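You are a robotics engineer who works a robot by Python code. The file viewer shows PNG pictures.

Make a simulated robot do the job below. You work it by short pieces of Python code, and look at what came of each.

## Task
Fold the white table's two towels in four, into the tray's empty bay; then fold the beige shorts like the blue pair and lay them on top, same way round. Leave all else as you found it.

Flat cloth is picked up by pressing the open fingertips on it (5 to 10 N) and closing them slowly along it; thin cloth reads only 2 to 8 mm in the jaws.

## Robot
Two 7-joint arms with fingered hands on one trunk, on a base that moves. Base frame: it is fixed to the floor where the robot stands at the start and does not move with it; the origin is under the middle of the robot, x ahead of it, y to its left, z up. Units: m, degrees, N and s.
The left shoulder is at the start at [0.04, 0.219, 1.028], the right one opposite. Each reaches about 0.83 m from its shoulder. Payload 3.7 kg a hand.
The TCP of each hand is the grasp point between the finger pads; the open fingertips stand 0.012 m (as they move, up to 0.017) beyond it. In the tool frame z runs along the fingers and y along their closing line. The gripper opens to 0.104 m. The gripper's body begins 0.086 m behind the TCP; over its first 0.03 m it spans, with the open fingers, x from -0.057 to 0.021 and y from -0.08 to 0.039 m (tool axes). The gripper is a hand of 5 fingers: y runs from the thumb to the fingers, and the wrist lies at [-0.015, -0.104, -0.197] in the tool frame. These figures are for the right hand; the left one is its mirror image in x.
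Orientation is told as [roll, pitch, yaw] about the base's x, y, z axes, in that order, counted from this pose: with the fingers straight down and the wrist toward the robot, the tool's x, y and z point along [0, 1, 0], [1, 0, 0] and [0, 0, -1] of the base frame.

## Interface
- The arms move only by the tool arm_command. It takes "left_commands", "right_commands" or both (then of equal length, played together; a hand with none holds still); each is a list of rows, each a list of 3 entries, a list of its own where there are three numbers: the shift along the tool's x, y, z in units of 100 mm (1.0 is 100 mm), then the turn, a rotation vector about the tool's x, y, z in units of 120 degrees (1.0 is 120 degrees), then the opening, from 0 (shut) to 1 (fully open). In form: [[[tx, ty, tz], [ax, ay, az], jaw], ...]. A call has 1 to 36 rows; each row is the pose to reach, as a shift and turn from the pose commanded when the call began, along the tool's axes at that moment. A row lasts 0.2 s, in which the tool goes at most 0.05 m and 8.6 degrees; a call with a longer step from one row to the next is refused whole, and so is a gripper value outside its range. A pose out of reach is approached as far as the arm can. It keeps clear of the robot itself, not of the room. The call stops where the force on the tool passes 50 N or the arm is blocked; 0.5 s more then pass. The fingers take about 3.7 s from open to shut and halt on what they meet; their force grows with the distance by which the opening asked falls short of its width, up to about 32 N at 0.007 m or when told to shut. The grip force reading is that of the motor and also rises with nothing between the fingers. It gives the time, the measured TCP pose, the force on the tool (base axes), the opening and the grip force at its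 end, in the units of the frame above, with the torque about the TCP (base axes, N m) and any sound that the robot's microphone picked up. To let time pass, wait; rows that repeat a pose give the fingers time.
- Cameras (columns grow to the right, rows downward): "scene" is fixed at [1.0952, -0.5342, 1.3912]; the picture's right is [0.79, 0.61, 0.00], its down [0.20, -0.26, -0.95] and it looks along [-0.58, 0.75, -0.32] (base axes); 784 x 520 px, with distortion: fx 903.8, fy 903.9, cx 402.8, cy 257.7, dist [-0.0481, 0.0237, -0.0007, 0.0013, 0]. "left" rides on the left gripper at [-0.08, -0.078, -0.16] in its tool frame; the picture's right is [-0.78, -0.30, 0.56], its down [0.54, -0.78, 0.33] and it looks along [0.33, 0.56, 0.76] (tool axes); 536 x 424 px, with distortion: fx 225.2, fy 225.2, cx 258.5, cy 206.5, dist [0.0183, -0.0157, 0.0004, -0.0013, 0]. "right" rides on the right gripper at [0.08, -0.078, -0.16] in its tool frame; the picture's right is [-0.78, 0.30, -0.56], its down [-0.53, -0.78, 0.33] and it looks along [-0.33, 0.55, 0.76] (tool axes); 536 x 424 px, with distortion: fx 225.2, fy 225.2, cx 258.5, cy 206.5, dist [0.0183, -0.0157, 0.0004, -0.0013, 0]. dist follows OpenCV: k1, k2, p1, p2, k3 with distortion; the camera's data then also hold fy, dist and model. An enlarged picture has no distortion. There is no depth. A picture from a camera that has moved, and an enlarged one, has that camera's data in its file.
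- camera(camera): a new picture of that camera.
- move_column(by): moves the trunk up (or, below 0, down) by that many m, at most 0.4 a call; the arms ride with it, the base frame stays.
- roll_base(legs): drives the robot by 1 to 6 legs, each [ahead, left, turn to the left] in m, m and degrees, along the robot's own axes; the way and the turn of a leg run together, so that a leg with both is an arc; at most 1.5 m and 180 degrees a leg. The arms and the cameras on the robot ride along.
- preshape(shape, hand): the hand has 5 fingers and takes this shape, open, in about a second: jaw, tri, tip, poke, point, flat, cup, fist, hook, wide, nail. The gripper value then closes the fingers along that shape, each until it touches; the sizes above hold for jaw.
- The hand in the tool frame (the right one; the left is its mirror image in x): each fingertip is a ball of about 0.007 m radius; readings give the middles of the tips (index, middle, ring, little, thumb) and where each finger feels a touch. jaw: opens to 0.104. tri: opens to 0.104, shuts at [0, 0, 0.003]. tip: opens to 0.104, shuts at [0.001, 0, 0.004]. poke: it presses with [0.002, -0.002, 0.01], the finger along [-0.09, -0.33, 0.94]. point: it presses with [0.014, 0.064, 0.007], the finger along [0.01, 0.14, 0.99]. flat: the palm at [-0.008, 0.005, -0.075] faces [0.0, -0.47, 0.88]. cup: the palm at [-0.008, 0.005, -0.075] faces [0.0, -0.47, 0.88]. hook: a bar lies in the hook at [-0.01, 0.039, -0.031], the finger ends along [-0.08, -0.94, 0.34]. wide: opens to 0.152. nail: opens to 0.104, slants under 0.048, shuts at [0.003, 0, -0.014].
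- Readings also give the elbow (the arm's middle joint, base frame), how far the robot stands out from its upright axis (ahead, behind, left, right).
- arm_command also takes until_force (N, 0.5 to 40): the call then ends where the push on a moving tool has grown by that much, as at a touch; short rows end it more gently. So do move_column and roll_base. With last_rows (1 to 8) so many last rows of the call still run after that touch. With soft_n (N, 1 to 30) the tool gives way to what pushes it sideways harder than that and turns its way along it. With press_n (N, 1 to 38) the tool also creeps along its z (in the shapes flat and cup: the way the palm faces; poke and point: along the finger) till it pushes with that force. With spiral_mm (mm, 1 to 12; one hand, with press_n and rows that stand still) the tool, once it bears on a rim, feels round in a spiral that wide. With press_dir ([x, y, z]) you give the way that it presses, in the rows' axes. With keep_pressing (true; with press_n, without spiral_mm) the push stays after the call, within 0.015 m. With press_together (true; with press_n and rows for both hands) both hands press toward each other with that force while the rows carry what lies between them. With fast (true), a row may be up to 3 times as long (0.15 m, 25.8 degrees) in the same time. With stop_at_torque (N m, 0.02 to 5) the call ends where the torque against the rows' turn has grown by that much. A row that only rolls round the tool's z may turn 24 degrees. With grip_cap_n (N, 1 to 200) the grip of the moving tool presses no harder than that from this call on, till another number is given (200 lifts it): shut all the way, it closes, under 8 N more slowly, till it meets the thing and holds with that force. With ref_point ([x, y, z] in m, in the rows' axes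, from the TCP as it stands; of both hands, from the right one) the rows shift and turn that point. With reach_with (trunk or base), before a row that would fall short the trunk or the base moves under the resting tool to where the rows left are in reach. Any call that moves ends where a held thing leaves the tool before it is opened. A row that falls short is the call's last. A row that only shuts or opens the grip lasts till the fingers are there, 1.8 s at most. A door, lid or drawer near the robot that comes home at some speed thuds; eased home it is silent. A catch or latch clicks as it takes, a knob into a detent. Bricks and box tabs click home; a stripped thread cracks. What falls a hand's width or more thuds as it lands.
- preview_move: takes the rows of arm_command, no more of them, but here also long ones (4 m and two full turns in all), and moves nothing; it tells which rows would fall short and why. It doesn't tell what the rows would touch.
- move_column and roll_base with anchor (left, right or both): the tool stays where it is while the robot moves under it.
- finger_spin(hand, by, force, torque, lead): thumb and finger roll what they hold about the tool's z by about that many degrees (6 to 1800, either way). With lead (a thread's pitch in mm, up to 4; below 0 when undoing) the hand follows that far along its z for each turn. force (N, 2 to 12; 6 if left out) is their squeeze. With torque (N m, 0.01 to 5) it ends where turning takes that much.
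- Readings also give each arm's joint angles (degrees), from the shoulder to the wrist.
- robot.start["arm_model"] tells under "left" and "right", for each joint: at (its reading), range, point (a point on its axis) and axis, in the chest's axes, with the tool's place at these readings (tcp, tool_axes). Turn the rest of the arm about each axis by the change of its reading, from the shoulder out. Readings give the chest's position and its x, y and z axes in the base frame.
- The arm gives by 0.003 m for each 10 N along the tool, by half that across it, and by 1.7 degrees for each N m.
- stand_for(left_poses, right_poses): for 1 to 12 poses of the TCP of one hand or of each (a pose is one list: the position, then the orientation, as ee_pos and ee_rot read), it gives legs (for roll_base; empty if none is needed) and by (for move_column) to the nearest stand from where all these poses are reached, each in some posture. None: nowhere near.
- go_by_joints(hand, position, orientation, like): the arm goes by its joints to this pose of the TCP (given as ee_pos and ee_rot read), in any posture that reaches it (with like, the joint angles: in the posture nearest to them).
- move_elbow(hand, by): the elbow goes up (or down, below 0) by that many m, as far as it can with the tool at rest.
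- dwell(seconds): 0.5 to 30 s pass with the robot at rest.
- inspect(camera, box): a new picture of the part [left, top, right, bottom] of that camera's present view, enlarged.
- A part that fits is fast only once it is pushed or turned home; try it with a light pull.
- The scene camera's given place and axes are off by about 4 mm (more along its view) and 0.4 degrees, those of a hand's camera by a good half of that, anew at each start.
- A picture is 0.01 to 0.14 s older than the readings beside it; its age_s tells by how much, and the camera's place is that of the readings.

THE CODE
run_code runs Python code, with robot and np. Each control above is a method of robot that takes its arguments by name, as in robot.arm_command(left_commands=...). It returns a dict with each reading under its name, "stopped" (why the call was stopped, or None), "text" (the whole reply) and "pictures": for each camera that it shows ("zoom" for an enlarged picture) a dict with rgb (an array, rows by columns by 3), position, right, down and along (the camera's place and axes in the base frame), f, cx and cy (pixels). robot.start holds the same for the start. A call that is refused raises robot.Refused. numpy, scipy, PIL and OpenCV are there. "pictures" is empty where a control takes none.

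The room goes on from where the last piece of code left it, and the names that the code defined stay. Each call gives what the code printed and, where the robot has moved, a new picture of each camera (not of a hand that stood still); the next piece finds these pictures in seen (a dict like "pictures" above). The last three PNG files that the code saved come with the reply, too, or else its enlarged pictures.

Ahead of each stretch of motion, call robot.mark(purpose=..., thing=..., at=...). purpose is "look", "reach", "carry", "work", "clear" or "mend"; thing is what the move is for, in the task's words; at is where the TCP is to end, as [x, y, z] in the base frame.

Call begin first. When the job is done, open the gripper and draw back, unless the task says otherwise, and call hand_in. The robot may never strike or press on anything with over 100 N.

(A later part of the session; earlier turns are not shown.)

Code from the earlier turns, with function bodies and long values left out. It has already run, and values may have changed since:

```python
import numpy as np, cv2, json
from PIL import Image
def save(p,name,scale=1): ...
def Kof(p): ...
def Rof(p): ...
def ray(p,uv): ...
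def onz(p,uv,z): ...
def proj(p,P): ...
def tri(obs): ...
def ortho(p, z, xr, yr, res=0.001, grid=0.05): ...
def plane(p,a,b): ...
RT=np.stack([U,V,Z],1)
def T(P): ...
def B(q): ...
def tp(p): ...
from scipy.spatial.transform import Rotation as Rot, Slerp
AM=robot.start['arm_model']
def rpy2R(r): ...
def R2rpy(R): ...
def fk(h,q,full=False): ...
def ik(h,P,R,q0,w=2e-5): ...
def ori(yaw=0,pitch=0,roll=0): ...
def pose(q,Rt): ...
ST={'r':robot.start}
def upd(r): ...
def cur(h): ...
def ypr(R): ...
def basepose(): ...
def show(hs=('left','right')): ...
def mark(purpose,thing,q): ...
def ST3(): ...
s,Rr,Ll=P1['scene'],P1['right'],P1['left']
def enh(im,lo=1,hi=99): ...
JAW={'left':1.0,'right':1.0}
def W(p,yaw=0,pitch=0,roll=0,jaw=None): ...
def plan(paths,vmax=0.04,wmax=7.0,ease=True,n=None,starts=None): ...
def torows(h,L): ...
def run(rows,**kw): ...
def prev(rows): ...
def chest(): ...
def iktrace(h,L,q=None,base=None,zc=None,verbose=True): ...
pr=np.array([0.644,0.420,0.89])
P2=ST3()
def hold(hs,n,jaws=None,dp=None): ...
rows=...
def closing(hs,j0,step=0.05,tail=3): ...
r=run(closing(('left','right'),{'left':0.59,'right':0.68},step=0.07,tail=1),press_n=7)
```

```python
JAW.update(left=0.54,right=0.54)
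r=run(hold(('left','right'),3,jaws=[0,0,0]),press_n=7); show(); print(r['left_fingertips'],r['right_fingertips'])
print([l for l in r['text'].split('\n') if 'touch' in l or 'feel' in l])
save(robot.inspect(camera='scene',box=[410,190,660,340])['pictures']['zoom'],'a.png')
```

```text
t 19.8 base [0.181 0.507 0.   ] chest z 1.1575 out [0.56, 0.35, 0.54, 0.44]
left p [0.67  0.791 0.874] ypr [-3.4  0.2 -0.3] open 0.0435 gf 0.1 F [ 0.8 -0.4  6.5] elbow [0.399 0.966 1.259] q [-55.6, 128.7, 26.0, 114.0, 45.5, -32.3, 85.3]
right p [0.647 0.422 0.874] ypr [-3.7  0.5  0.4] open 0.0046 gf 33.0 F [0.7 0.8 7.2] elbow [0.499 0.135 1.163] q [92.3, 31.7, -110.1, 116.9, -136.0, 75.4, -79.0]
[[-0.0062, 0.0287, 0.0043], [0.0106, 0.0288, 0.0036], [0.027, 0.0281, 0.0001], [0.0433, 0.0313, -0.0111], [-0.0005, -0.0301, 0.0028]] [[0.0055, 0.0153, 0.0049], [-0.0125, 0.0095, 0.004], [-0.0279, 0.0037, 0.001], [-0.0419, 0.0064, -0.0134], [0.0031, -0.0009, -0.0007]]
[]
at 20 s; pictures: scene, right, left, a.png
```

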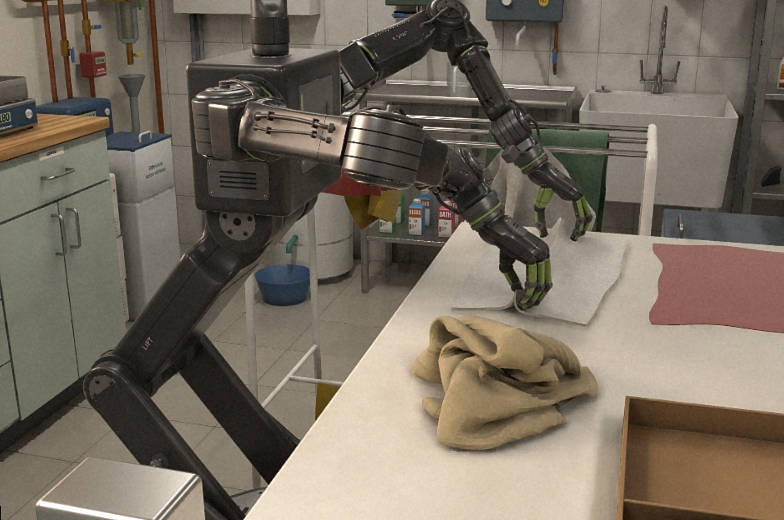

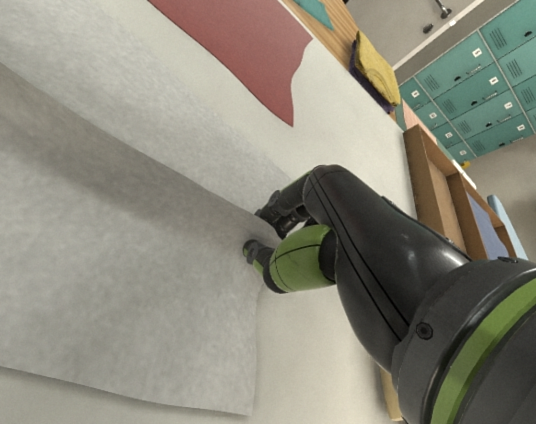

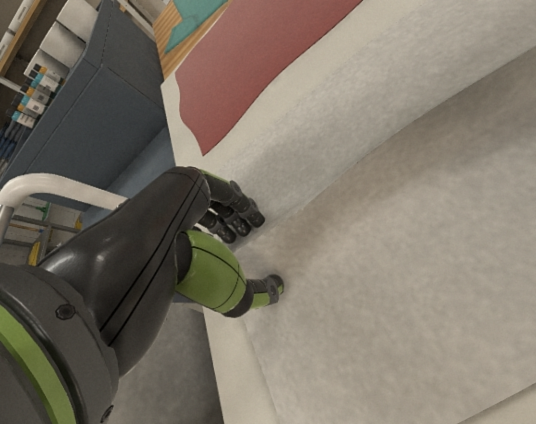

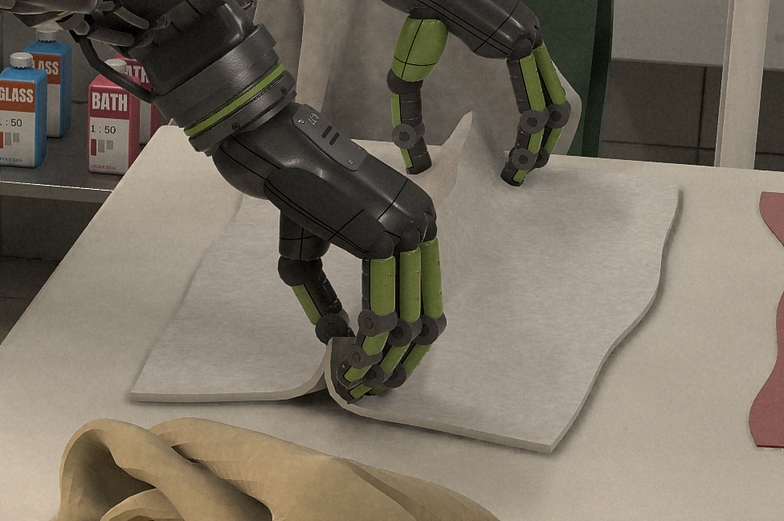

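```python
print(r['text'][:700])
r=run(hold(('left',),2,jaws=[0,0]),press_n=6); show(); print(r['left_fingertips'],r['right_fingertips'])
print(r['text'][:700])
save(robot.inspect(camera='scene',box=[410,190,660,340])['pictures']['zoom'],'a.png')
```

```text
time: 19.8
left_ee_pos: [0.3024, 0.9912, 0.8743]
left_ee_rot: [-0.3, -0.2, 19.9]
left_wrist_force: [0.9, -0.1, 6.5]
left_mean force: [0.81, 0.04, 6.64]
left_wrist_torque: [-0.03, 0.02, 0.03]
left_opening: 0.0435
left_finger_force: 0.1
left_shape: jaw
left_fingertips: [[-0.0062, 0.0287, 0.0043], [0.0106, 0.0288, 0.0036], [0.027, 0.0281, 0.0001], [0.0433, 0.0313, -0.0111], [-0.0005, -0.0301, 0.0028]]
left_joint angles: [-55.6, 128.7, 26.0, 114.0, 45.5, -32.3, 85.3]
left_elbow: [-0.016, 1.0449, 1.2591]
right_ee_pos: [0.4274, 0.6432, 0.8742]
right_ee_rot: [0.4, -0.5, 19.6]
right_wrist_force: [0.3, 1.0, 7.2]
right_mean force: [0.33, 1.09, 6.99]
right_wrist_torque: [0.1, -0.03, 0.05]
right_opening
t 20.4 base [0.181 0.507 0.   ] chest z 1.1574 out [0.56, 0.35, 0.54, 0.44]
left p [0.67  0.791 0.874] ypr [-3.4  0.2 -0.3] open 0.0433 gf 0.0 F [0.1 0.1 6.6] elbow [0.399 0.966 1.259] q [-55.6, 128.7, 26.0, 114.0, 45.5, -32.3, 85.3]
right p [0.647 0.422 0.874] ypr [-3.7  0.5  0.4] open 0.0046 gf 32.0 F [0.7 0.4 7.2] elbow [0.499 0.135 1.163] q [92.3, 31.7, -110.1, 116.9, -136.0, 75.4, -79.0]
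[[-0.0062, 0.0287, 0.0043], [0.0106, 0.0288, 0.0036], [0.027, 0.0281, 0.0001], [0.0433, 0.0313, -0.0111], [-0.0005, -0.0301, 0.0028]] [[0.0055, 0.0153, 0.0049], [-0.0125, 0.0095, 0.004], [-0.0279, 0.0037, 0.001], [-0.0419, 0.0064, -0.0134], [0.0031, -0.0009, -0.0007]]
time: 20.4
left_ee_pos: [0.3023, 0.9913, 0.8742]
left_ee_rot: [-0.3, -0.2, 19.9]
left_wrist_force: [0.1, 0.1, 6.6]
left_mean force: [0.62, -0.04, 6.59]
left_wrist_torque: [-0.02, -0.03, 0.03]
left_opening: 0.0433
left_finger_force: 0.0
left_shape: jaw
left_fingertips: [[-0.0062, 0.0287, 0.0043], [0.0106, 0.0288, 0.0036], [0.027, 0.0281, 0.0001], [0.0433, 0.0313, -0.0111], [-0.0005, -0.0301, 0.0028]]
left_joint angles: [-55.6, 128.7, 26.0, 114.0, 45.5, -32.3, 85.3]
left_elbow: [-0.016, 1.0449, 1.2591]
right_ee_pos: [0.4274, 0.6432, 0.8742]
right_ee_rot: [0.4, -0.5, 19.6]
right_wrist_force: [0.5, 0.7, 7.2]
right_mean force: [0.4, 0.95, 7.17]
right_wrist_torque: [0.11, -0.03, 0.06]
right_openin
at 20 s; pictures: scene, a.png
```

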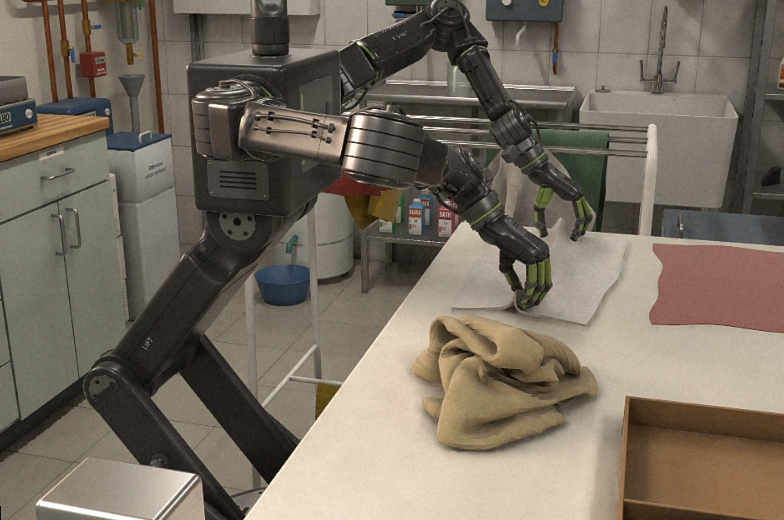

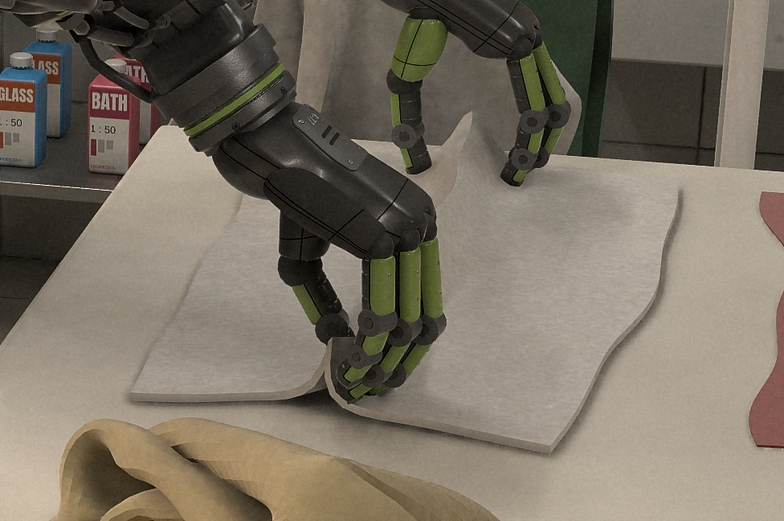

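```python
mark('mend','white towel',cur('left')[0])
r=run(hold(('left',),4,jaws=[0.48,0.48,0,0]),press_n=6); show(); print(r['left_fingertips'],r['right_fingertips'])
print(r['text'][:200])
save(robot.inspect(camera='scene',box=[410,190,660,340])['pictures']['zoom'],'a.png')
```

```text
t 24.1 base [0.181 0.507 0.   ] chest z 1.1574 out [0.54, 0.35, 0.54, 0.44]
left p [0.669 0.791 0.875] ypr [-3.5  0.2 -0.3] open 0.0 gf 32.5 F [-1.3 -0.5  6.4] elbow [0.398 0.967 1.259] q [-55.4, 128.5, 25.8, 114.1, 45.6, -32.3, 85.2]
right p [0.647 0.422 0.874] ypr [-3.7  0.6  0.4] open 0.0046 gf 32.2 F [0.9 0.6 7.2] elbow [0.499 0.136 1.162] q [92.3, 31.7, -110.1, 116.9, -136.1, 75.4, -79.0]
[[-0.006, 0.0033, 0.004], [0.0067, 0.0037, 0.0036], [0.0271, -0.0003, 0.001], [0.0428, 0.0007, -0.0135], [-0.0008, -0.0128, 0.0042]] [[0.0055, 0.0153, 0.0049], [-0.0125, 0.0095, 0.004], [-0.0279, 0.0037, 0.001], [-0.0419, 0.0064, -0.0134], [0.0031, -0.0009, -0.0007]]
time: 24.1
left_ee_pos: [0.3011, 0.9912, 0.8746]
left_ee_rot: [-0.3, -0.2, 19.8]
left_wrist_force: [-1.0, -1.0, 6.4]
left_mean force: [-0.45, -0.35, 6.24]
left_wrist_torque: [-0.01, -0.02, 0.03]
left_
at 24 s; pictures: scene, left, a.png
```

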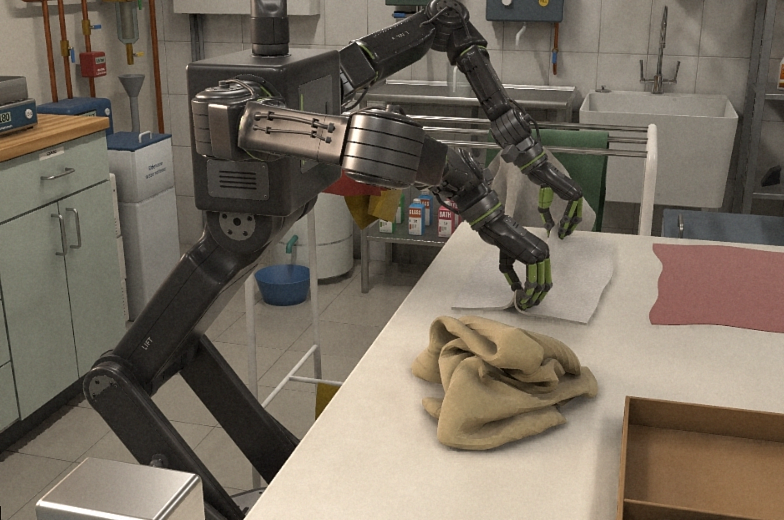

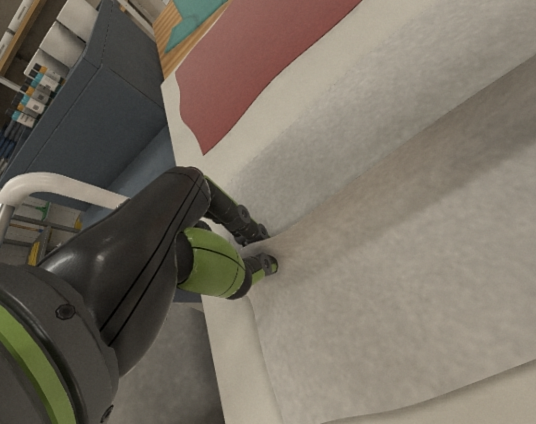

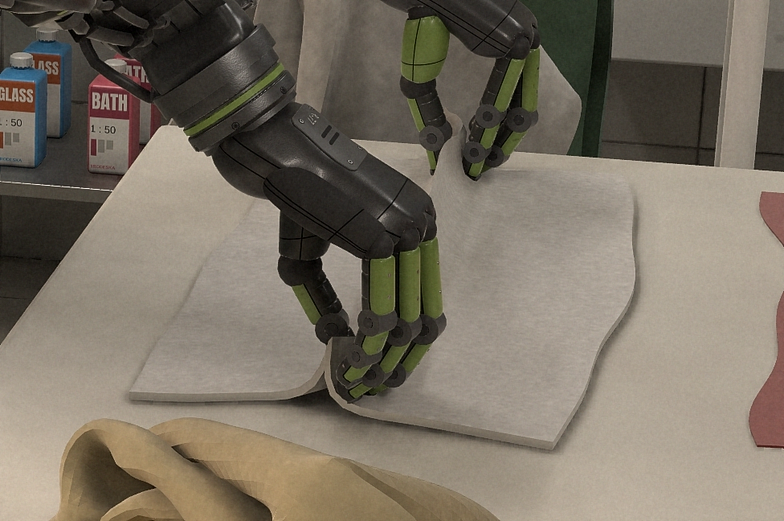

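```python
pl=np.array([0.669,0.792,0.875]);pr=np.array([0.647,0.421,0.875])
mark('work','white towel',pr+[0.08,0,0.115])
rows=plan({'left':[W(pl+[0.01,0,0.05],-3,2),W(pl+[0.068,0,0.115],0,8)],'right':[W(pr+[0.015,0,0.05],-3,2),W(pr+[0.09,0,0.115],0,8)]},vmax=0.02)
r=run(rows); show()
save(robot.inspect(camera='scene',box=[430,110,720,340])['pictures']['zoom'],'a.png')
```

```text
t 27.1 base [0.181 0.507 0.   ] chest z 1.1575 out [0.6, 0.35, 0.52, 0.44]
left p [0.737 0.792 0.987] ypr [-0.1  7.8 -0.1] open 0.0 gf 31.9 F [-0.1 -0.6 -0.8] elbow [0.388 0.942 1.315] q [-42.5, 134.9, 25.6, 107.5, 62.8, -31.1, 76.8]
right p [0.736 0.419 0.986] ypr [-0.1  7.5 -0. ] open 0.0027 gf 32.0 F [ 0.3  0.7 -0.3] elbow [0.494 0.136 1.213] q [102.3, 31.8, -103.4, 105.3, -126.6, 70.6, -96.6]
at 27 s; pictures: scene, right, left, a.png
```

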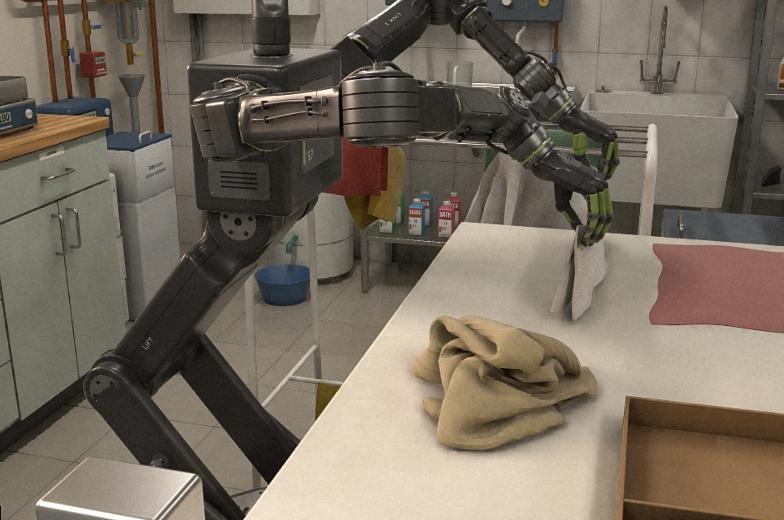

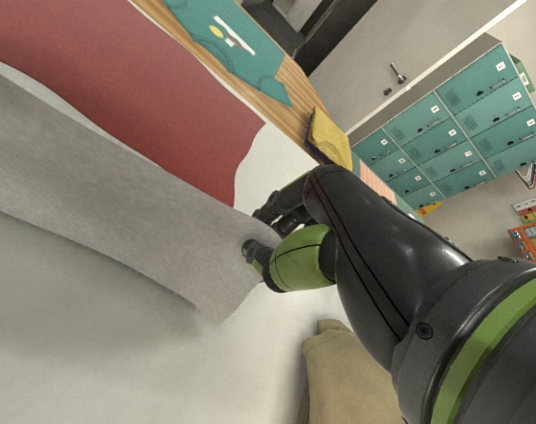

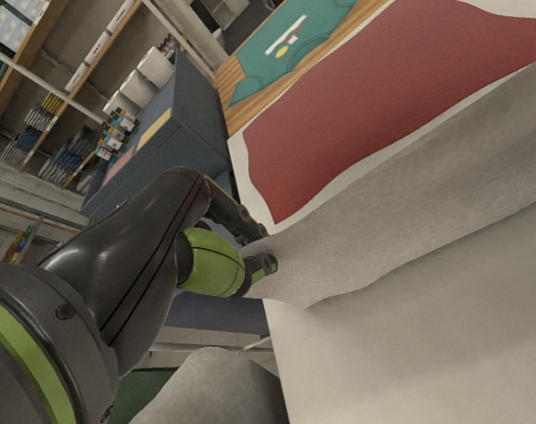

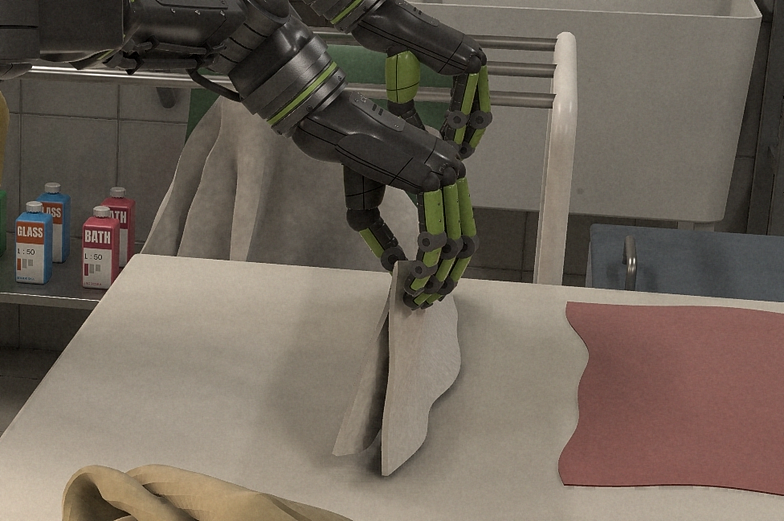

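```python
P3=ST3()
zz=tp(robot.inspect(camera='scene',box=[430,110,720,340])['pictures']['zoom'])
print(tri([(zz,(333,455)),(P3['right'],(216,325))]))
def both(u,z,pitch,vl,vr,jaw=None,yaw=0): return W([u,vl,z],yaw,pitch,jaw=jaw),W([u,vr,z],yaw,pitch,jaw=jaw)
def two(L): return {'left':[a[0] for a in L],'right':[a[1] for a in L]}
vl,vr=0.792,0.420
rows=plan(two([both(0.715,0.974,12,vl,vr),both(0.675,0.955,20,vl,vr),both(0.635,0.918,27,vl,vr),both(0.607,0.886,30,vl,vr)]),vmax=0.016)
prev(rows)
```

```text
(array([0.694, 0.377, 0.866]), [0.003825472157409346, 0.0038254721574091204])
13 rows; every row is in reach
left fingertips at the last pose, as now bent (base frame): [[0.252, 0.964, 0.883], [0.246, 0.976, 0.884], [0.234, 0.992, 0.884], [0.222, 1.003, 0.897], [0.235, 0.962, 0.876]]
right fingertips at the last pose, as now bent (base frame): [[0.404, 0.638, 0.888], [0.406, 0.617, 0.887], [0.406, 0.601, 0.886], [0.407, 0.585, 0.9], [0.39, 0.628, 0.885]]
at 28 s; pictures: scene, 037_zoom.png
```

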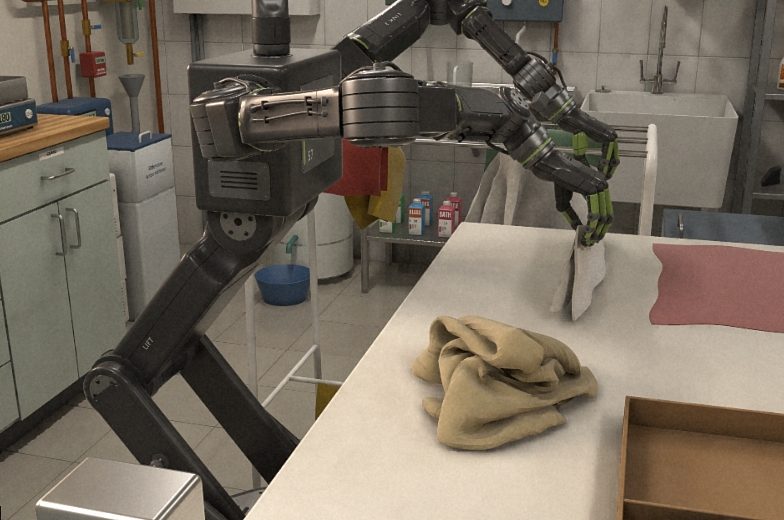

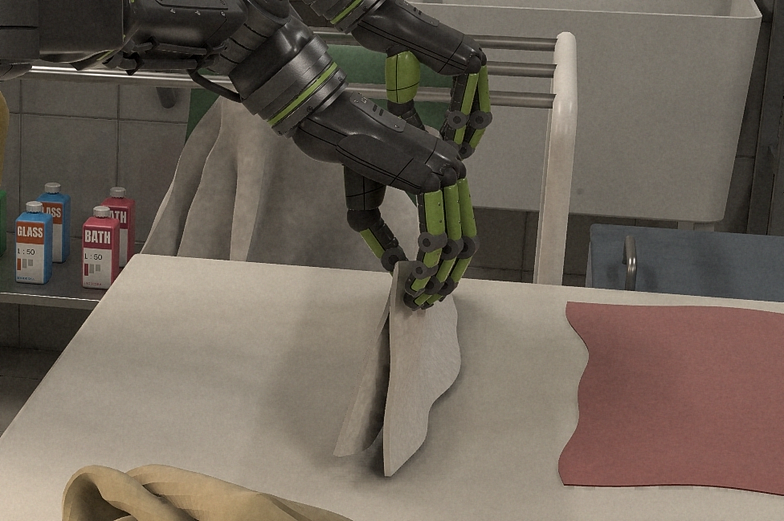

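```python
mark('work','white towel',[0.595,vr,0.886])
rows=plan(two([both(0.715,0.980,19,vl,vr),both(0.675,0.967,28,vl,vr),both(0.63,0.935,30,vl,vr),both(0.595,0.886,30,vl,vr)]),vmax=0.016,wmax=5)
r=run(rows); show()
save(robot.inspect(camera='scene',box=[400,150,690,350])['pictures']['zoom'],'a.png')
```

```text
t 31.0 base [0.181 0.507 0.   ] chest z 1.1566 out [0.45, 0.35, 0.59, 0.32]
left p [0.594 0.792 0.886] ypr [ 0.  30.2  0.4] open 0.0 gf 32.2 F [-0.2 -0.9  0.8] elbow [0.345 1.012 1.203] q [-61.4, 113.8, 12.6, 139.0, -24.7, -67.1, 125.2]
right p [0.595 0.419 0.888] ypr [ 0.  30.5 -0.2] open 0.0023 gf 31.4 F [-0.6 -0.5  4.5] elbow [0.527 0.262 1.231] q [106.4, 6.3, -146.3, 136.0, -163.7, 99.3, -27.9]
at 31 s; pictures: scene, right, left, a.png
```

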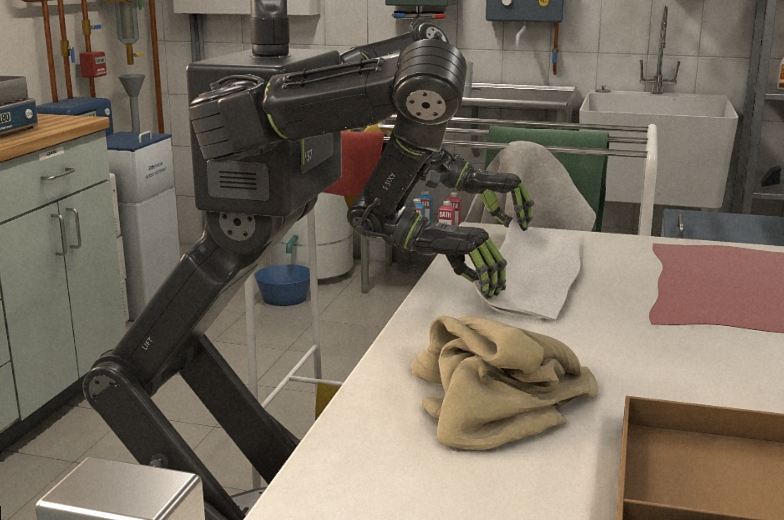

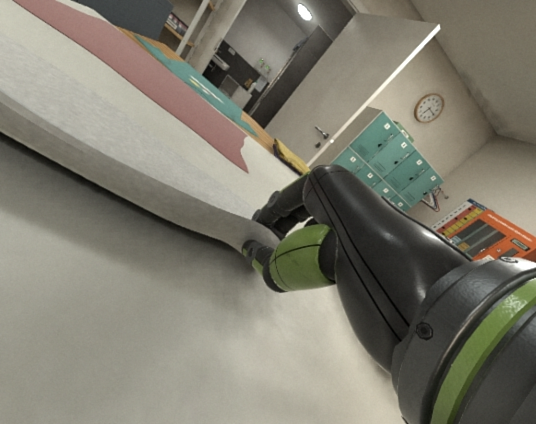

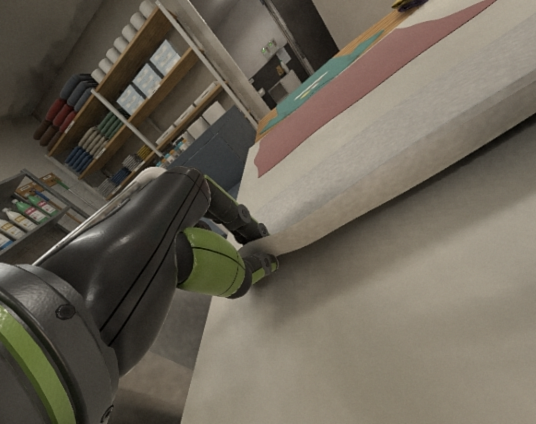

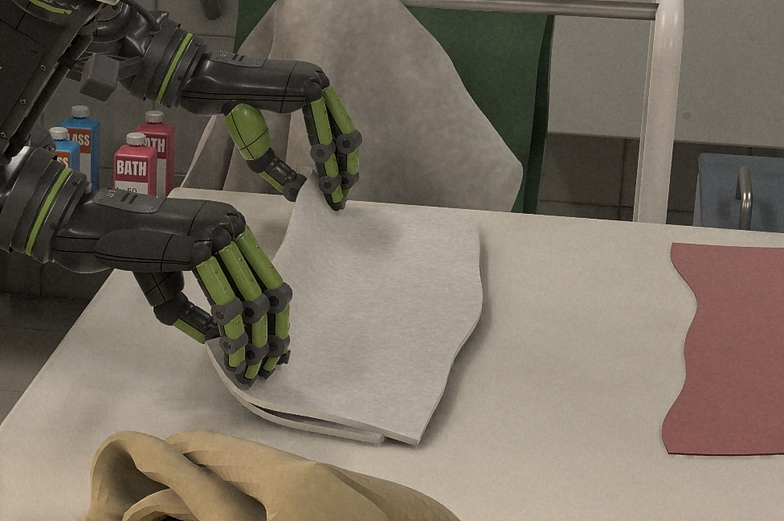

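```python
def cat(*rs):
    return {h:sum([r[h] for r in rs],[]) for h in rs[0]}
def ends(rows): return {h:(L[-1][0],L[-1][1]) for h,L in rows.items()}
rel={h:[(cur(h)[0]+np.array([-0.002,0,0.001])*i,cur(h)[1],j) for i,j in enumerate([0.15,0.3,0.45,0.55,0.6,0.6,0.6],1)] for h in ('left','right')}
J0=dict(JAW); JAW.update(left=0.6,right=0.6)
go=plan({'left':[W([0.585,0.795,0.94],0,18),W([0.62,0.83,1.0],0,5),W([0.64,0.85,1.05],0,0,jaw=0.7)],
         'right':[W([0.585,0.42,0.94],0,18),W([0.62,0.50,0.97],35,3,jaw=0.8),W([0.64,0.605,0.93],90,0,jaw=0.85)]},starts=ends(rel))
JAW.update(J0)
rows=cat(rel,go); prev(rows)
for h in rows: iktrace(h,go[h][1::3]+[go[h][-1]])
```

```text
25 rows; right hand would fall short: row 22, 23, 24, 25 (row 22: joint 7 at its end (1 is at the shoulder); short by 0.013 m and 6.0 degrees; another posture of the arm reaches the last pose; with reach_with the robot looks for a place from which the rows are in reach)
left fingertips at the last pose, as now bent (base frame): [[0.258, 1.029, 1.044], [0.253, 1.042, 1.044], [0.241, 1.059, 1.048], [0.236, 1.073, 1.062], [0.241, 1.028, 1.046]]
right fingertips at the last pose, as now bent (base frame): [[0.337, 0.821, 0.922], [0.356, 0.822, 0.924], [0.374, 0.822, 0.927], [0.387, 0.83, 0.941], [0.347, 0.807, 0.928]]
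left [0.583 0.793 0.925] [ 0. 23.  0.] err 0.009 [-35. 123.  -4. 142. -10. -54. 129.] elb [0.33 0.99 1.28]
left [0.597 0.807 0.969] [ 0. 13.  0.] err 0.000 [-20. 139.  -9. 139.   8. -34. 132.] elb [0.32 0.93 1.37]
left [0.617 0.827 0.995] [0. 6. 0.] err 0.000 [-16. 145.  -9. 130.  31. -17. 115.] elb [0.31 0.91 1.4 ]
left [0.628 0.838 1.017] [0. 4. 0.] err 0.000 [-14. 145.  -8. 124.  70. -13.  77.] elb [0.3  0.91 1.4 ]
left [0.636 0.846 1.036] [0. 2. 0.] err 0.000 [-12. 138.  -3. 120.  93. -23.  50.] elb [0.29 0.94 1.38]
left [0.64  0.85  1.049] [0. 0. 0.] err 0.000 [-11. 136.   1. 116. 101. -29.  42.] elb [0.28 0.95 1.38]
left [0.64 0.85 1.05] [ 0. -0.  0.] err 0.000 [-11. 135.   1. 116. 102. -29.  41.] elb [0.28 0.95 1.38]
right [0.583 0.42  0.927] [-0. 23. -0.] err 0.000 [ 117.   12. -139.  141. -152.   88.  -35.] elb [0.51 0.23 1.28]
right [0.597 0.44  0.958] [14. 12. -1.] err 0.000 [ 130.   20. -138.  136. -144.   58.  -55.] elb [0.46 0.19 1.34]
right [0.617 0.491 0.97 ] [31.  5. -0.] err 0.000 [ 136.   12. -142.  123. -133.   27.  -73.] elb [0.45 0.23 1.37]
right [0.628 0.53  0.967] [50.  2. -0.] err 0.000 [ 136.    5. -145.  111. -116.    7. -101.] elb [0.45 0.27 1.37]
right [0.636 0.567 0.956] [69.  1. -0.] err 0.005 [ 130.    1. -145.  100. -162.  -11.  -70.] elb [0.47 0.29 1.35]
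right [0.64  0.6   0.934] [87.  0. -0.] err 0.003 [ 123.   -5. -145.   85. -162.  -26.  -82.] elb [0.49 0.32 1.31]
right [0.64  0.605 0.93 ] [90. -0.  0.] err 0.004 [ 121.   -6. -145.   83. -162.  -28.  -84.] elb [0.5  0.33 1.31]
at 31 s; pictures: scene
```

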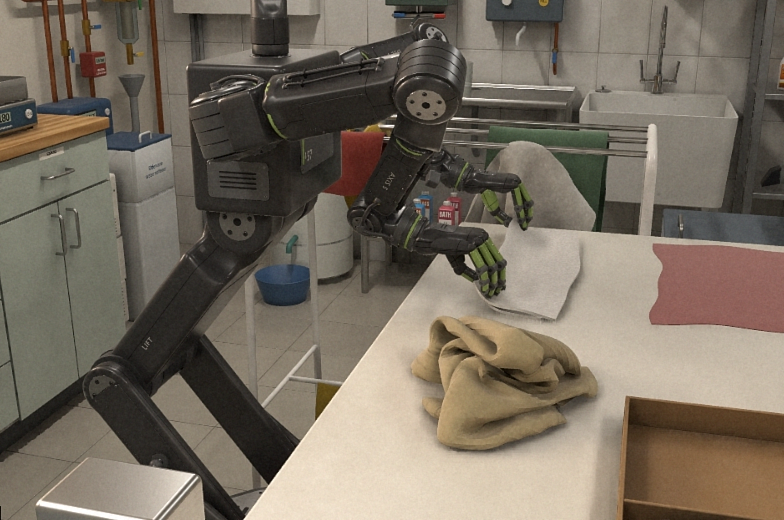

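```python
def sols(h,p,R,base=None,zc=None,n=40,seed=0,verbose=True):
    c,Rc=chest()
    if base is not None: c=np.array([base[0],base[1],zc or c[2]]);Rc=Rot.from_euler('z',base[2],degrees=True).as_matrix()
    rg=np.array(AM[h]['range']); rng=np.random.default_rng(seed); out=[]
    for i in range(n):
        q0=rg[:,0]+(rg[:,1]-rg[:,0])*rng.uniform(0.1,0.9,7)
        q,e=ik(h,Rc.T@(np.array(p)-c),Rc.T@R,q0,w=2e-6)
        if e<0.002:
            out.append((float(np.min(np.minimum(q-rg[:,0],rg[:,1]-q))),q,Rc@fk(h,q,True)[2][3]+c))
    out.sort(key=lambda a:(np.sign(a[1][2]),a[2][2]))
    if verbose:
        for m,q,el in out: print('%3.0f'%m,q.round(),el.round(2))
    return out
print('right yaw90'); _=sols('right',[0.64,0.605,0.88],ori(90))
print('left yaw-90'); _=sols('left',[0.64,0.605,0.88],ori(-90),n=20)
print('bay start'); _=sols('right',[1.09,-0.045,1.07],ori(0,35),base=[0.187,0.10,38],n=15)
print('bay end'); _=sols('right',[0.90,-0.045,0.90],ori(0,25),base=[0.187,0.10,38],n=15)
```

```text
right yaw90
 13 [  42.  -10.  -29.   81. -136.   97.  136.] [0.44 0.35 0.94]
 19 [ 47.  -4. -39.  80.  54. -90. -38.] [0.46 0.32 0.95]
 21 [  49.   -2.  -42.   81. -123.   88.  143.] [0.47 0.31 0.96]
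 27 [ 55.   4. -52.  80.  66. -80. -32.] [0.49 0.28 0.98]
 28 [ 56.   5. -55.  80.  68. -78. -32.] [0.49 0.27 0.99]
 28 [ 57.   5. -56.  80.  69. -78. -31.] [0.49 0.27 0.99]
 31 [ 61.   8. -62.  80.  74. -73. -30.] [0.5  0.26 1.01]
 31 [ 61.   8. -62.  80.  75. -73. -30.] [0.5  0.26 1.01]
 31 [ 61.   8. -63.  80.  75. -72. -29.] [0.5  0.26 1.01]
 34 [ 70.  11. -76.  80.  85. -62. -28.] [0.52 0.24 1.05]
 35 [ 74.  12. -82.  80.  90. -58. -27.] [0.52 0.24 1.07]
 19 [ 76.  12. -85.  81. -87.  56. 153.] [0.53 0.24 1.08]
 20 [ 81.  12. -92.  81. -82.  51. 152.] [0.53 0.24 1.11]
 34 [  89.   11. -103.   80.  109.  -43.  -31.] [0.53 0.24 1.15]
 25 [  93.   10. -109.   81.  -63.   39.  147.] [0.54 0.25 1.17]
 30 [  97.    9. -116.   81.  -55.   35.  142.] [0.54 0.26 1.19]
 30 [  97.    8. -116.   81.  -54.   34.  142.] [0.53 0.26 1.19]
  3 [ 114.   -5. -144.   81.   10.   25.   98.] [0.52 0.33 1.27]
left yaw-90
 12 [  38.   18.  -21.   95.   66. -103.  -50.] [0.42 0.81 0.93]
 23 [ 43.  27. -33.  95.  76. -92. -46.] [0.43 0.86 0.96]
 27 [ 46.  30. -39.  95.  80. -88. -45.] [0.43 0.87 0.97]
 30 [ 48.  32. -42.  95. -98.  85. 135.] [0.44 0.88 0.98]
 30 [ 48.  32. -43.  95.  82. -85. -45.] [0.44 0.88 0.99]
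 32 [ 50.  33. -46.  95. -96.  83. 135.] [0.44 0.89 0.99]
 40 [ 82.  43. -93.  95. -70.  54. 132.] [0.46 0.93 1.12]
 28 [ 100.   39. -119.   95.  -50.   41.  122.] [0.47 0.91 1.19]
  2 [ 115.   28. -145.   95.  -12.   31.   94.] [0.49 0.86 1.26]
bay start
  2 [  52.   54.  -13.   65. -162.   49. -153.] [ 0.64 -0.15  1.06]
 63 [ 58.  62. -33.  65.  24. -46.  40.] [ 0.64 -0.18  1.09]
 11 [  65.   66.  -46.   65. -153.   44. -134.] [ 0.64 -0.19  1.11]
 15 [  81.   69.  -74.   65. -149.   40. -124.] [ 0.63 -0.2   1.14]
 16 [  88.   70.  -84.   65. -148.   39. -121.] [ 0.63 -0.2   1.15]
 44 [ 101.   70. -103.   65.   34.  -36.   66.] [ 0.63 -0.2   1.18]
 10 [-47. 137.  -7.  65.  23. -16. 137.] [ 0.63 -0.11  1.3 ]
 52 [ 56.  29.  28.  65.  -2. -53.  -7.] [ 0.64 -0.03  1.02]
 49 [ 58.  26.  33.  65.  -5. -53. -12.] [ 0.64 -0.02  1.02]
 20 [102.   9. 105.  65. 144.  33. 100.] [0.64 0.08 1.22]
 33 [102.  10. 105.  65. -36. -33. -81.] [0.64 0.08 1.22]
bay end
 35 [ 33.  89. -55. 109.  11. -54.  97.] [ 0.57 -0.29  1.14]
 35 [ 16.  12.  38. 109.   1. -67.  -2.] [ 0.48 -0.05  0.87]
 33 [ 18.  10.  40. 109.   1. -67.  -5.] [ 0.48 -0.04  0.87]
 17 [  96.   -6.  120.  109.  -11.  -55. -108.] [0.59 0.16 1.18]
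at 31 s; pictures: none, as the robot has not moved
```

```python
J0=dict(JAW); JAW.update(left=0.6,right=0.6)
go=plan({'left':[W([0.585,0.795,0.935],0,22),W([0.64,0.84,1.0],0,8),W([0.68,0.87,1.06],0,0,jaw=0.7)],
         'right':[W([0.585,0.42,0.935],0,22),W([0.64,0.42,0.99],0,10,jaw=0.8),W([0.68,0.43,1.03],10,8,jaw=0.85)]},starts=ends(rel))
JAW.update(J0)
rows=cat(rel,go); prev(rows)
mark('clear','white towel',[0.68,0.43,1.03])
r=run(rows); show()
save(robot.inspect(camera='scene',box=[400,150,690,350])['pictures']['zoom'],'a.png')
```

```text
14 rows; every row is in reach
left fingertips at the last pose, as now bent (base frame): [[0.287, 1.063, 1.054], [0.281, 1.076, 1.054], [0.27, 1.093, 1.058], [0.265, 1.107, 1.072], [0.27, 1.062, 1.056]]
right fingertips at the last pose, as now bent (base frame): [[0.467, 0.679, 1.024], [0.47, 0.661, 1.025], [0.473, 0.642, 1.027], [0.482, 0.63, 1.041], [0.453, 0.666, 1.027]]
t 35.5 base [0.181 0.507 0.   ] chest z 1.1577 out [0.58, 0.35, 0.52, 0.43]
left p [0.681 0.871 1.059] ypr [-0.2 -0.   0. ] open 0.0711 gf 0.1 F [-0.1  0.2  0. ] elbow [0.308 0.952 1.361] q [-18.4, 133.6, 7.2, 105.4, 108.9, -32.6, 30.5]
right p [0.682 0.43  1.028] ypr [10.   7.6  0. ] open 0.0918 gf 0.0 F [-0.  -0.5  0.1] elbow [0.448 0.145 1.328] q [129.0, 29.2, -125.9, 116.6, -115.0, 51.7, -91.0]
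at 35 s; pictures: scene, right, left, a.png
```

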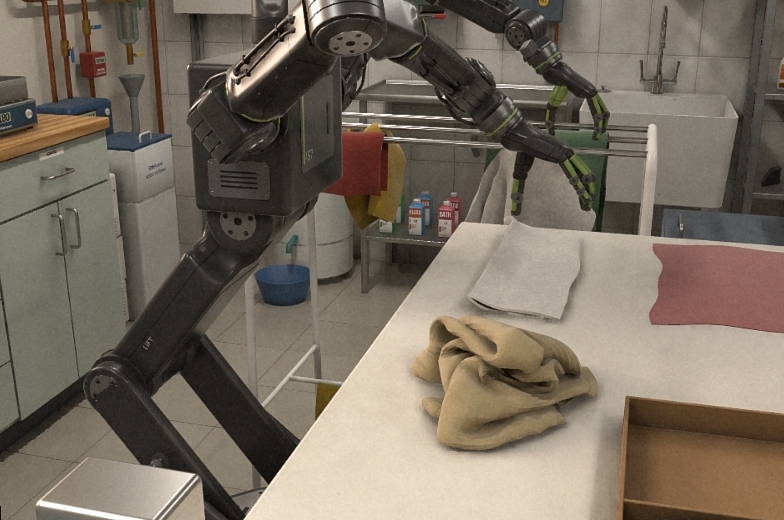

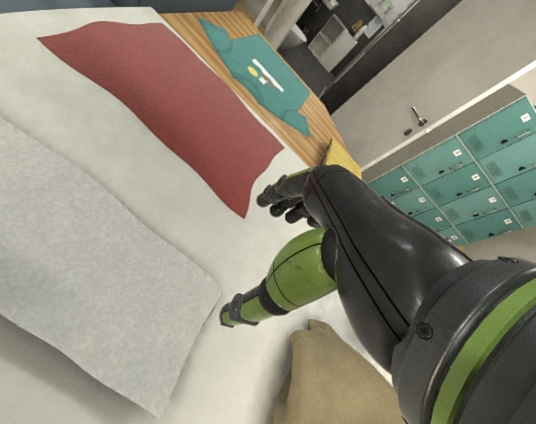

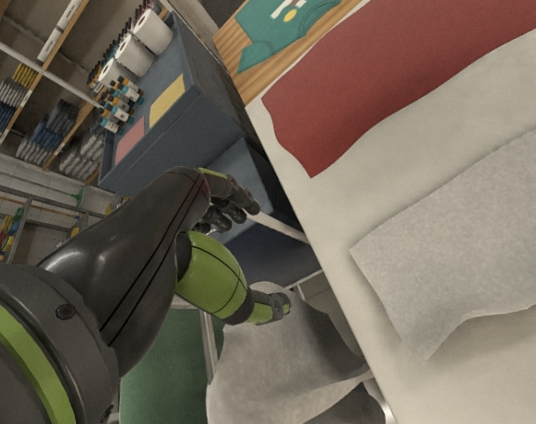

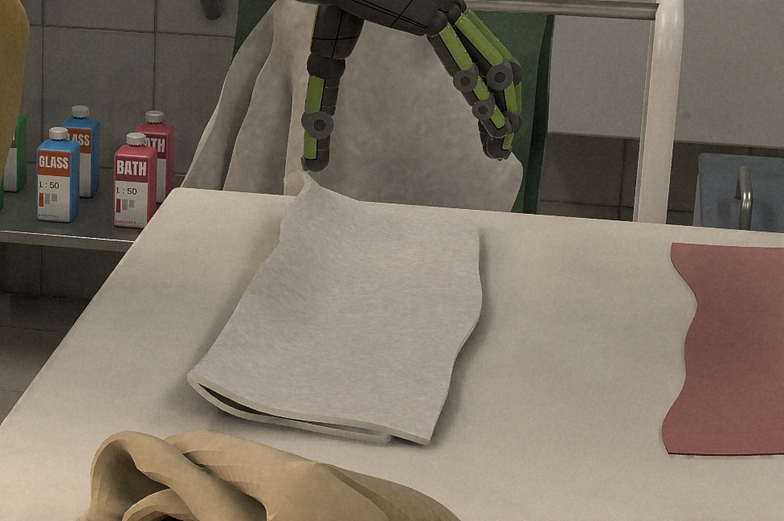

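```python
P4=ST3()
z_=tp(robot.inspect(camera='scene',box=[480,200,600,280])['pictures']['zoom']); save(z_,'a.png')
zs_=tp(robot.inspect(camera='scene',box=[400,150,690,350])['pictures']['zoom'])
print('right near',tri([(zs_,(188,376)),(P4['right'],(159,417))]),'right far',tri([(zs_,(430,440)),(P4['right'],(221,291))]))
print('left far',tri([(zs_,(479,227)),(P4['left'],(348,250))]),'left near',tri([(zs_,(304,172)),(P4['left'],(425,360))]))
a=ortho(P4['right'],0.868,(0.45,0.9),(0.3,0.92),res=0.001);b=ortho(P4['left'],0.868,(0.45,0.9),(0.3,0.92),res=0.001);c=ortho(zs_,0.868,(0.45,0.9),(0.3,0.92),res=0.001)
Image.fromarray(np.vstack([np.hstack([enh(a,10),enh(b,10)]),np.hstack([enh(c,10),c*0])])).save('b.png')
```

```text
right near (array([0.562, 0.381, 0.879]), [0.0018275269015567588, 0.0018275269015565322]) right far (array([0.709, 0.377, 0.855]), [0.0017663018361009767, 0.0017663018361011669])
left far (array([0.705, 0.836, 0.846]), [0.0013594619453978882, 0.001359461945397943]) left near (array([0.563, 0.821, 0.884]), [0.005269017809470696, 0.0052690178094709165])
at 35 s; pictures: a.png, b.png
```

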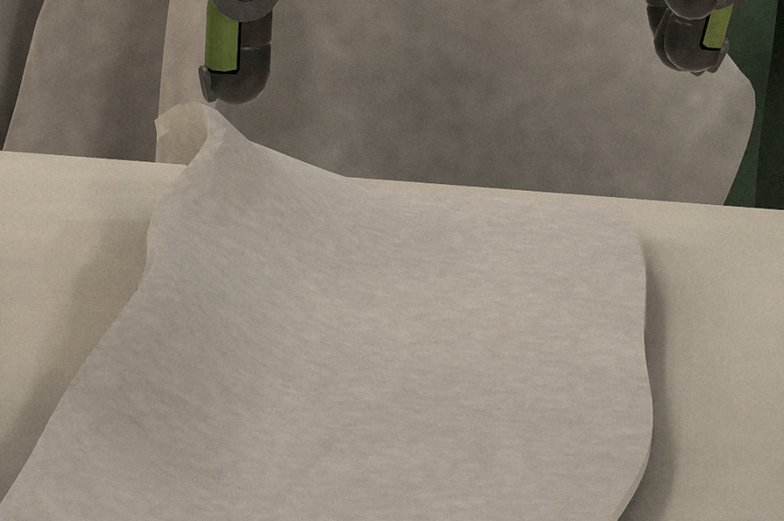

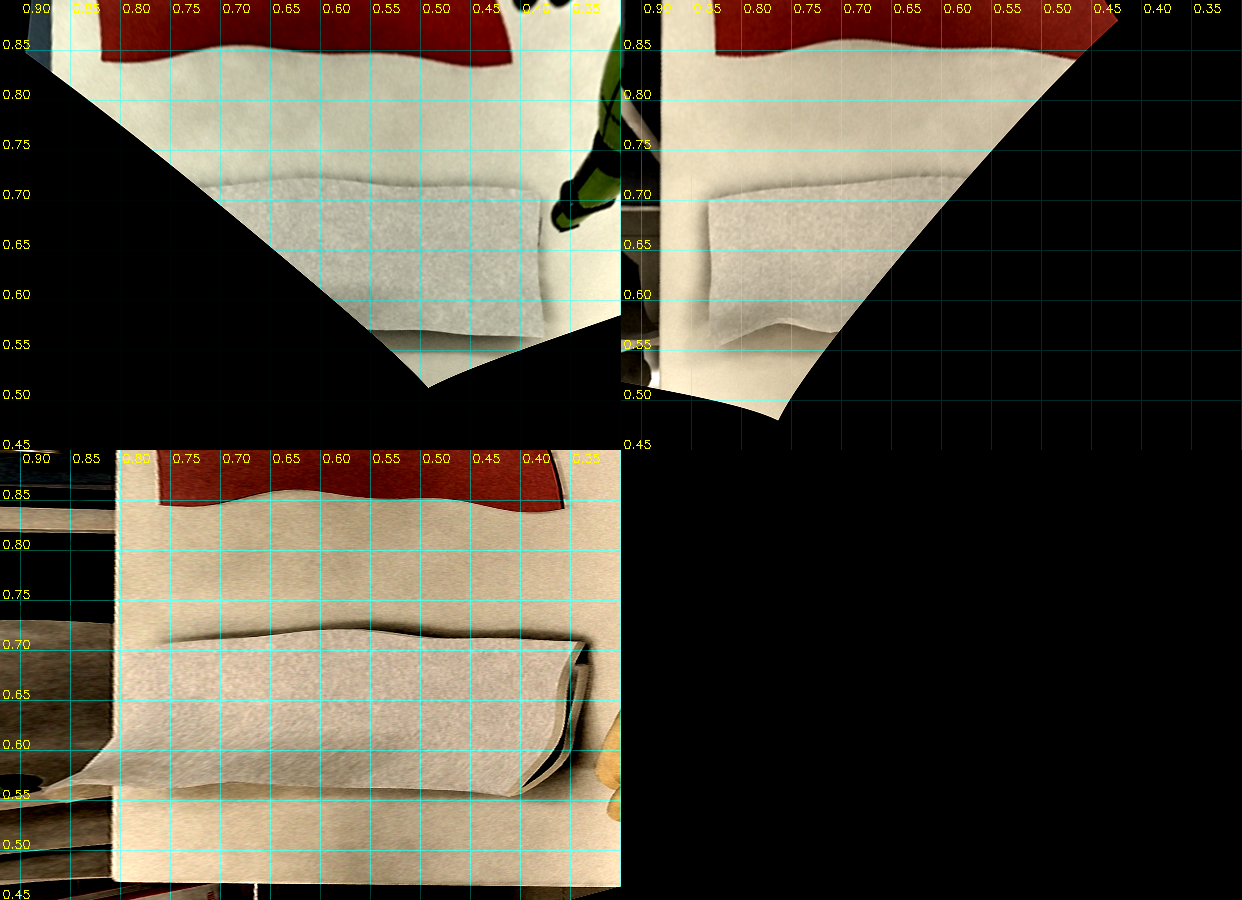

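```python
def jpath(h,q1,n=9):
    c,Rc=chest(); q0=np.array(ST['r'][h+'_joint angles'])
    for s in np.linspace(0,1,n):
        q=q0+(np.array(q1)-q0)*s; p,R,pts=fk(h,q,True)
        print(round(s,2),Rc@p+c,ypr(Rc@R).round(),'elb',Rc@pts[3]+c,'wr',Rc@pts[5]+c)
tgt=W([0.634,0.605,0.95],90)
q1=iktrace('right',[tgt],q=[85,11,-85,85,90,-58,-27])
jpath('right',q1)
```

```text
right [0.634 0.605 0.95 ] [90. -0.  0.] err 0.000 [ 83.  13. -83.  84.  96. -60. -23.] elb [0.53 0.23 1.12]
0.0 [0.681 0.429 1.028] [10.  8.  0.] elb [0.45  0.145 1.328] wr [0.556 0.391 1.21 ]
0.12 [0.62  0.527 1.02 ] [  3. -16.  30.] elb [0.469 0.156 1.308] wr [0.569 0.412 1.205]
0.25 [0.592 0.615 1.073] [  5. -41.  63.] elb [0.486 0.167 1.287] wr [0.58  0.431 1.199]
0.38 [0.62  0.665 1.145] [ 31. -63. 115.] elb [0.501 0.178 1.263] wr [0.591 0.448 1.194]
0.5 [0.69  0.67  1.185] [  88.  -61. -160.] elb [0.513 0.189 1.237] wr [0.602 0.464 1.188]
0.62 [0.761 0.644 1.16 ] [ 106.  -39. -111.] elb [0.523 0.2   1.21 ] wr [0.613 0.477 1.181]
0.75 [0.785 0.614 1.08 ] [105. -18. -76.] elb [0.529 0.21  1.182] wr [0.624 0.488 1.172]
0.88 [0.737 0.601 0.991] [ 97.  -4. -39.] elb [0.533 0.221 1.154] wr [0.636 0.496 1.161]
1.0 [0.634 0.605 0.95 ] [90.  0. -0.] elb [0.533 0.232 1.124] wr [0.649 0.501 1.147]
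at 35 s; pictures: none, as the robot has not moved
```

```python
def gj(h,w,like=None):
    a=dict(hand=h,position=[float(x) for x in B(w[0])],orientation=[float(x) for x in R2rpy(RT@w[1])])
    if like is not None: a['like']=[float(x) for x in like]
    return upd(robot.go_by_joints(**a))
mark('reach','white towel',[0.634,0.605,0.88])
r=gj('right',tgt,q1); show()
```

```text
t 41.1 base [0.181 0.507 0.   ] chest z 1.1577 out [0.58, 0.35, 0.52, 0.34]
left p [0.681 0.871 1.059] ypr [-0.2 -0.  -0.1] open 0.0711 gf 0.1 F [-0.5  0.3 -0.6] elbow [0.308 0.952 1.361] q [-18.2, 133.6, 7.2, 105.5, 108.9, -32.6, 30.4]
right p [0.634 0.605 0.949] ypr [90.  -0.2 -0.1] open 0.0918 gf 0.0 F [-0.2  0.1 -0.1] elbow [0.53  0.23  1.128] q [84.0, 13.6, -83.5, 84.9, 96.8, -59.8, -22.5]
at 41 s; pictures: scene, right
```

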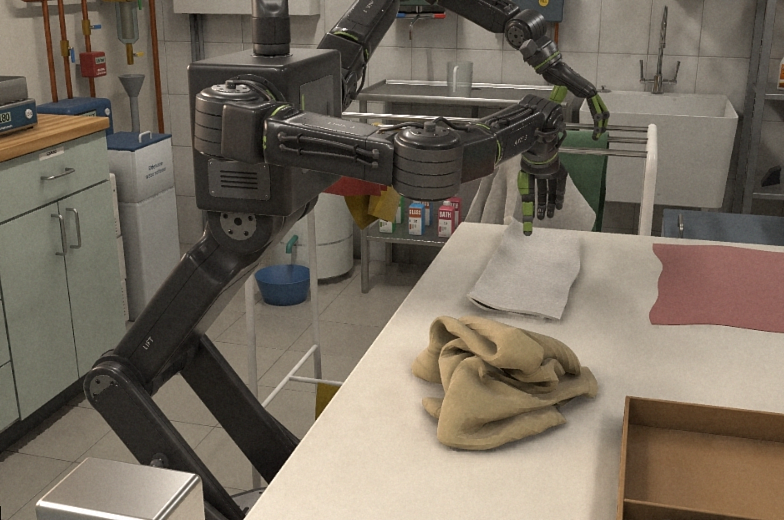

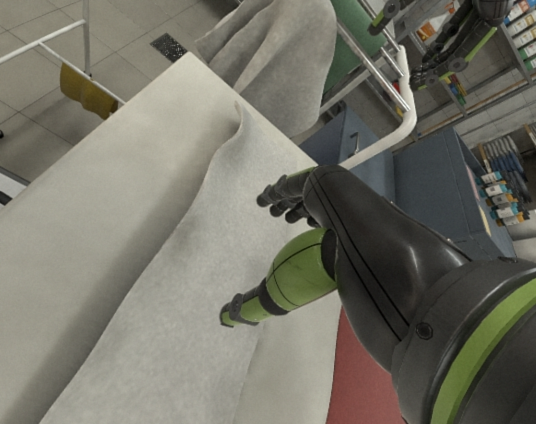

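```python
def pinch(tg,n_press=5,force=8,zs=None):
    """tg: {hand:(p,R)} p at about touch height; comes down in rows, presses, shuts"""
    rows={}
    for h,(p,R) in tg.items():
        p0,_=cur(h); d=p0[2]-p[2]
        rows[h]=[(p+[0,0,d*s],R,JAW[h]) for s in (0.55,0.22,0.05,0)]
    r=run(rows)
    r=run({h:[(p,R,JAW[h])]*n_press for h,(p,R) in tg.items()},press_n=force)
    show(tuple(tg))
    return r
def shut(hs,force=8,n=3,**kw):
    r=run(hold(hs,n,jaws=[0]*n),press_n=force,**kw); show(hs)
    for h in hs: print(r[h+'_fingertips'])
    return r
JAW['right']=0.92
mark('work','white towel',[0.634,0.605,0.878])
r=pinch({'right':(np.array([0.634,0.605,0.884]),ori(90))})
if r['right_wrist_force'][2]>5: r=shut(('right',))
save(robot.inspect(camera='scene',box=[420,170,660,340])['pictures']['zoom'],'a.png')
save(robot.inspect(camera='right',box=[130,130,370,330])['pictures']['zoom'],'b.png',1.5)
```

```text
t 44.1 base [0.181 0.507 0.   ] chest z 1.1576 out [0.58, 0.35, 0.52, 0.34]
right p [0.634 0.605 0.876] ypr [90.1  0.1 -0.1] open 0.0948 gf 0.1 F [-0.8 -1.   7.4] elbow [0.523 0.232 1.084] q [76.1, 13.3, -86.0, 82.5, 91.9, -54.6, -26.3]
t 47.4 base [0.181 0.507 0.   ] chest z 1.1576 out [0.58, 0.35, 0.52, 0.34]
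right p [0.634 0.606 0.876] ypr [90.   0.4 -0.1] open 0.0281 gf 32.2 F [1.2 1.5 7.2] elbow [0.523 0.232 1.083] q [75.9, 13.3, -85.9, 82.6, 91.9, -54.4, -26.4]
[[0.0059, 0.0259, 0.0027], [-0.0117, 0.025, 0.0026], [-0.0265, 0.0257, -0.0003], [-0.0431, 0.0287, -0.0123], [0.0062, 0.0029, -0.0038]]
at 48 s; pictures: scene, right, a.png, b.png
```

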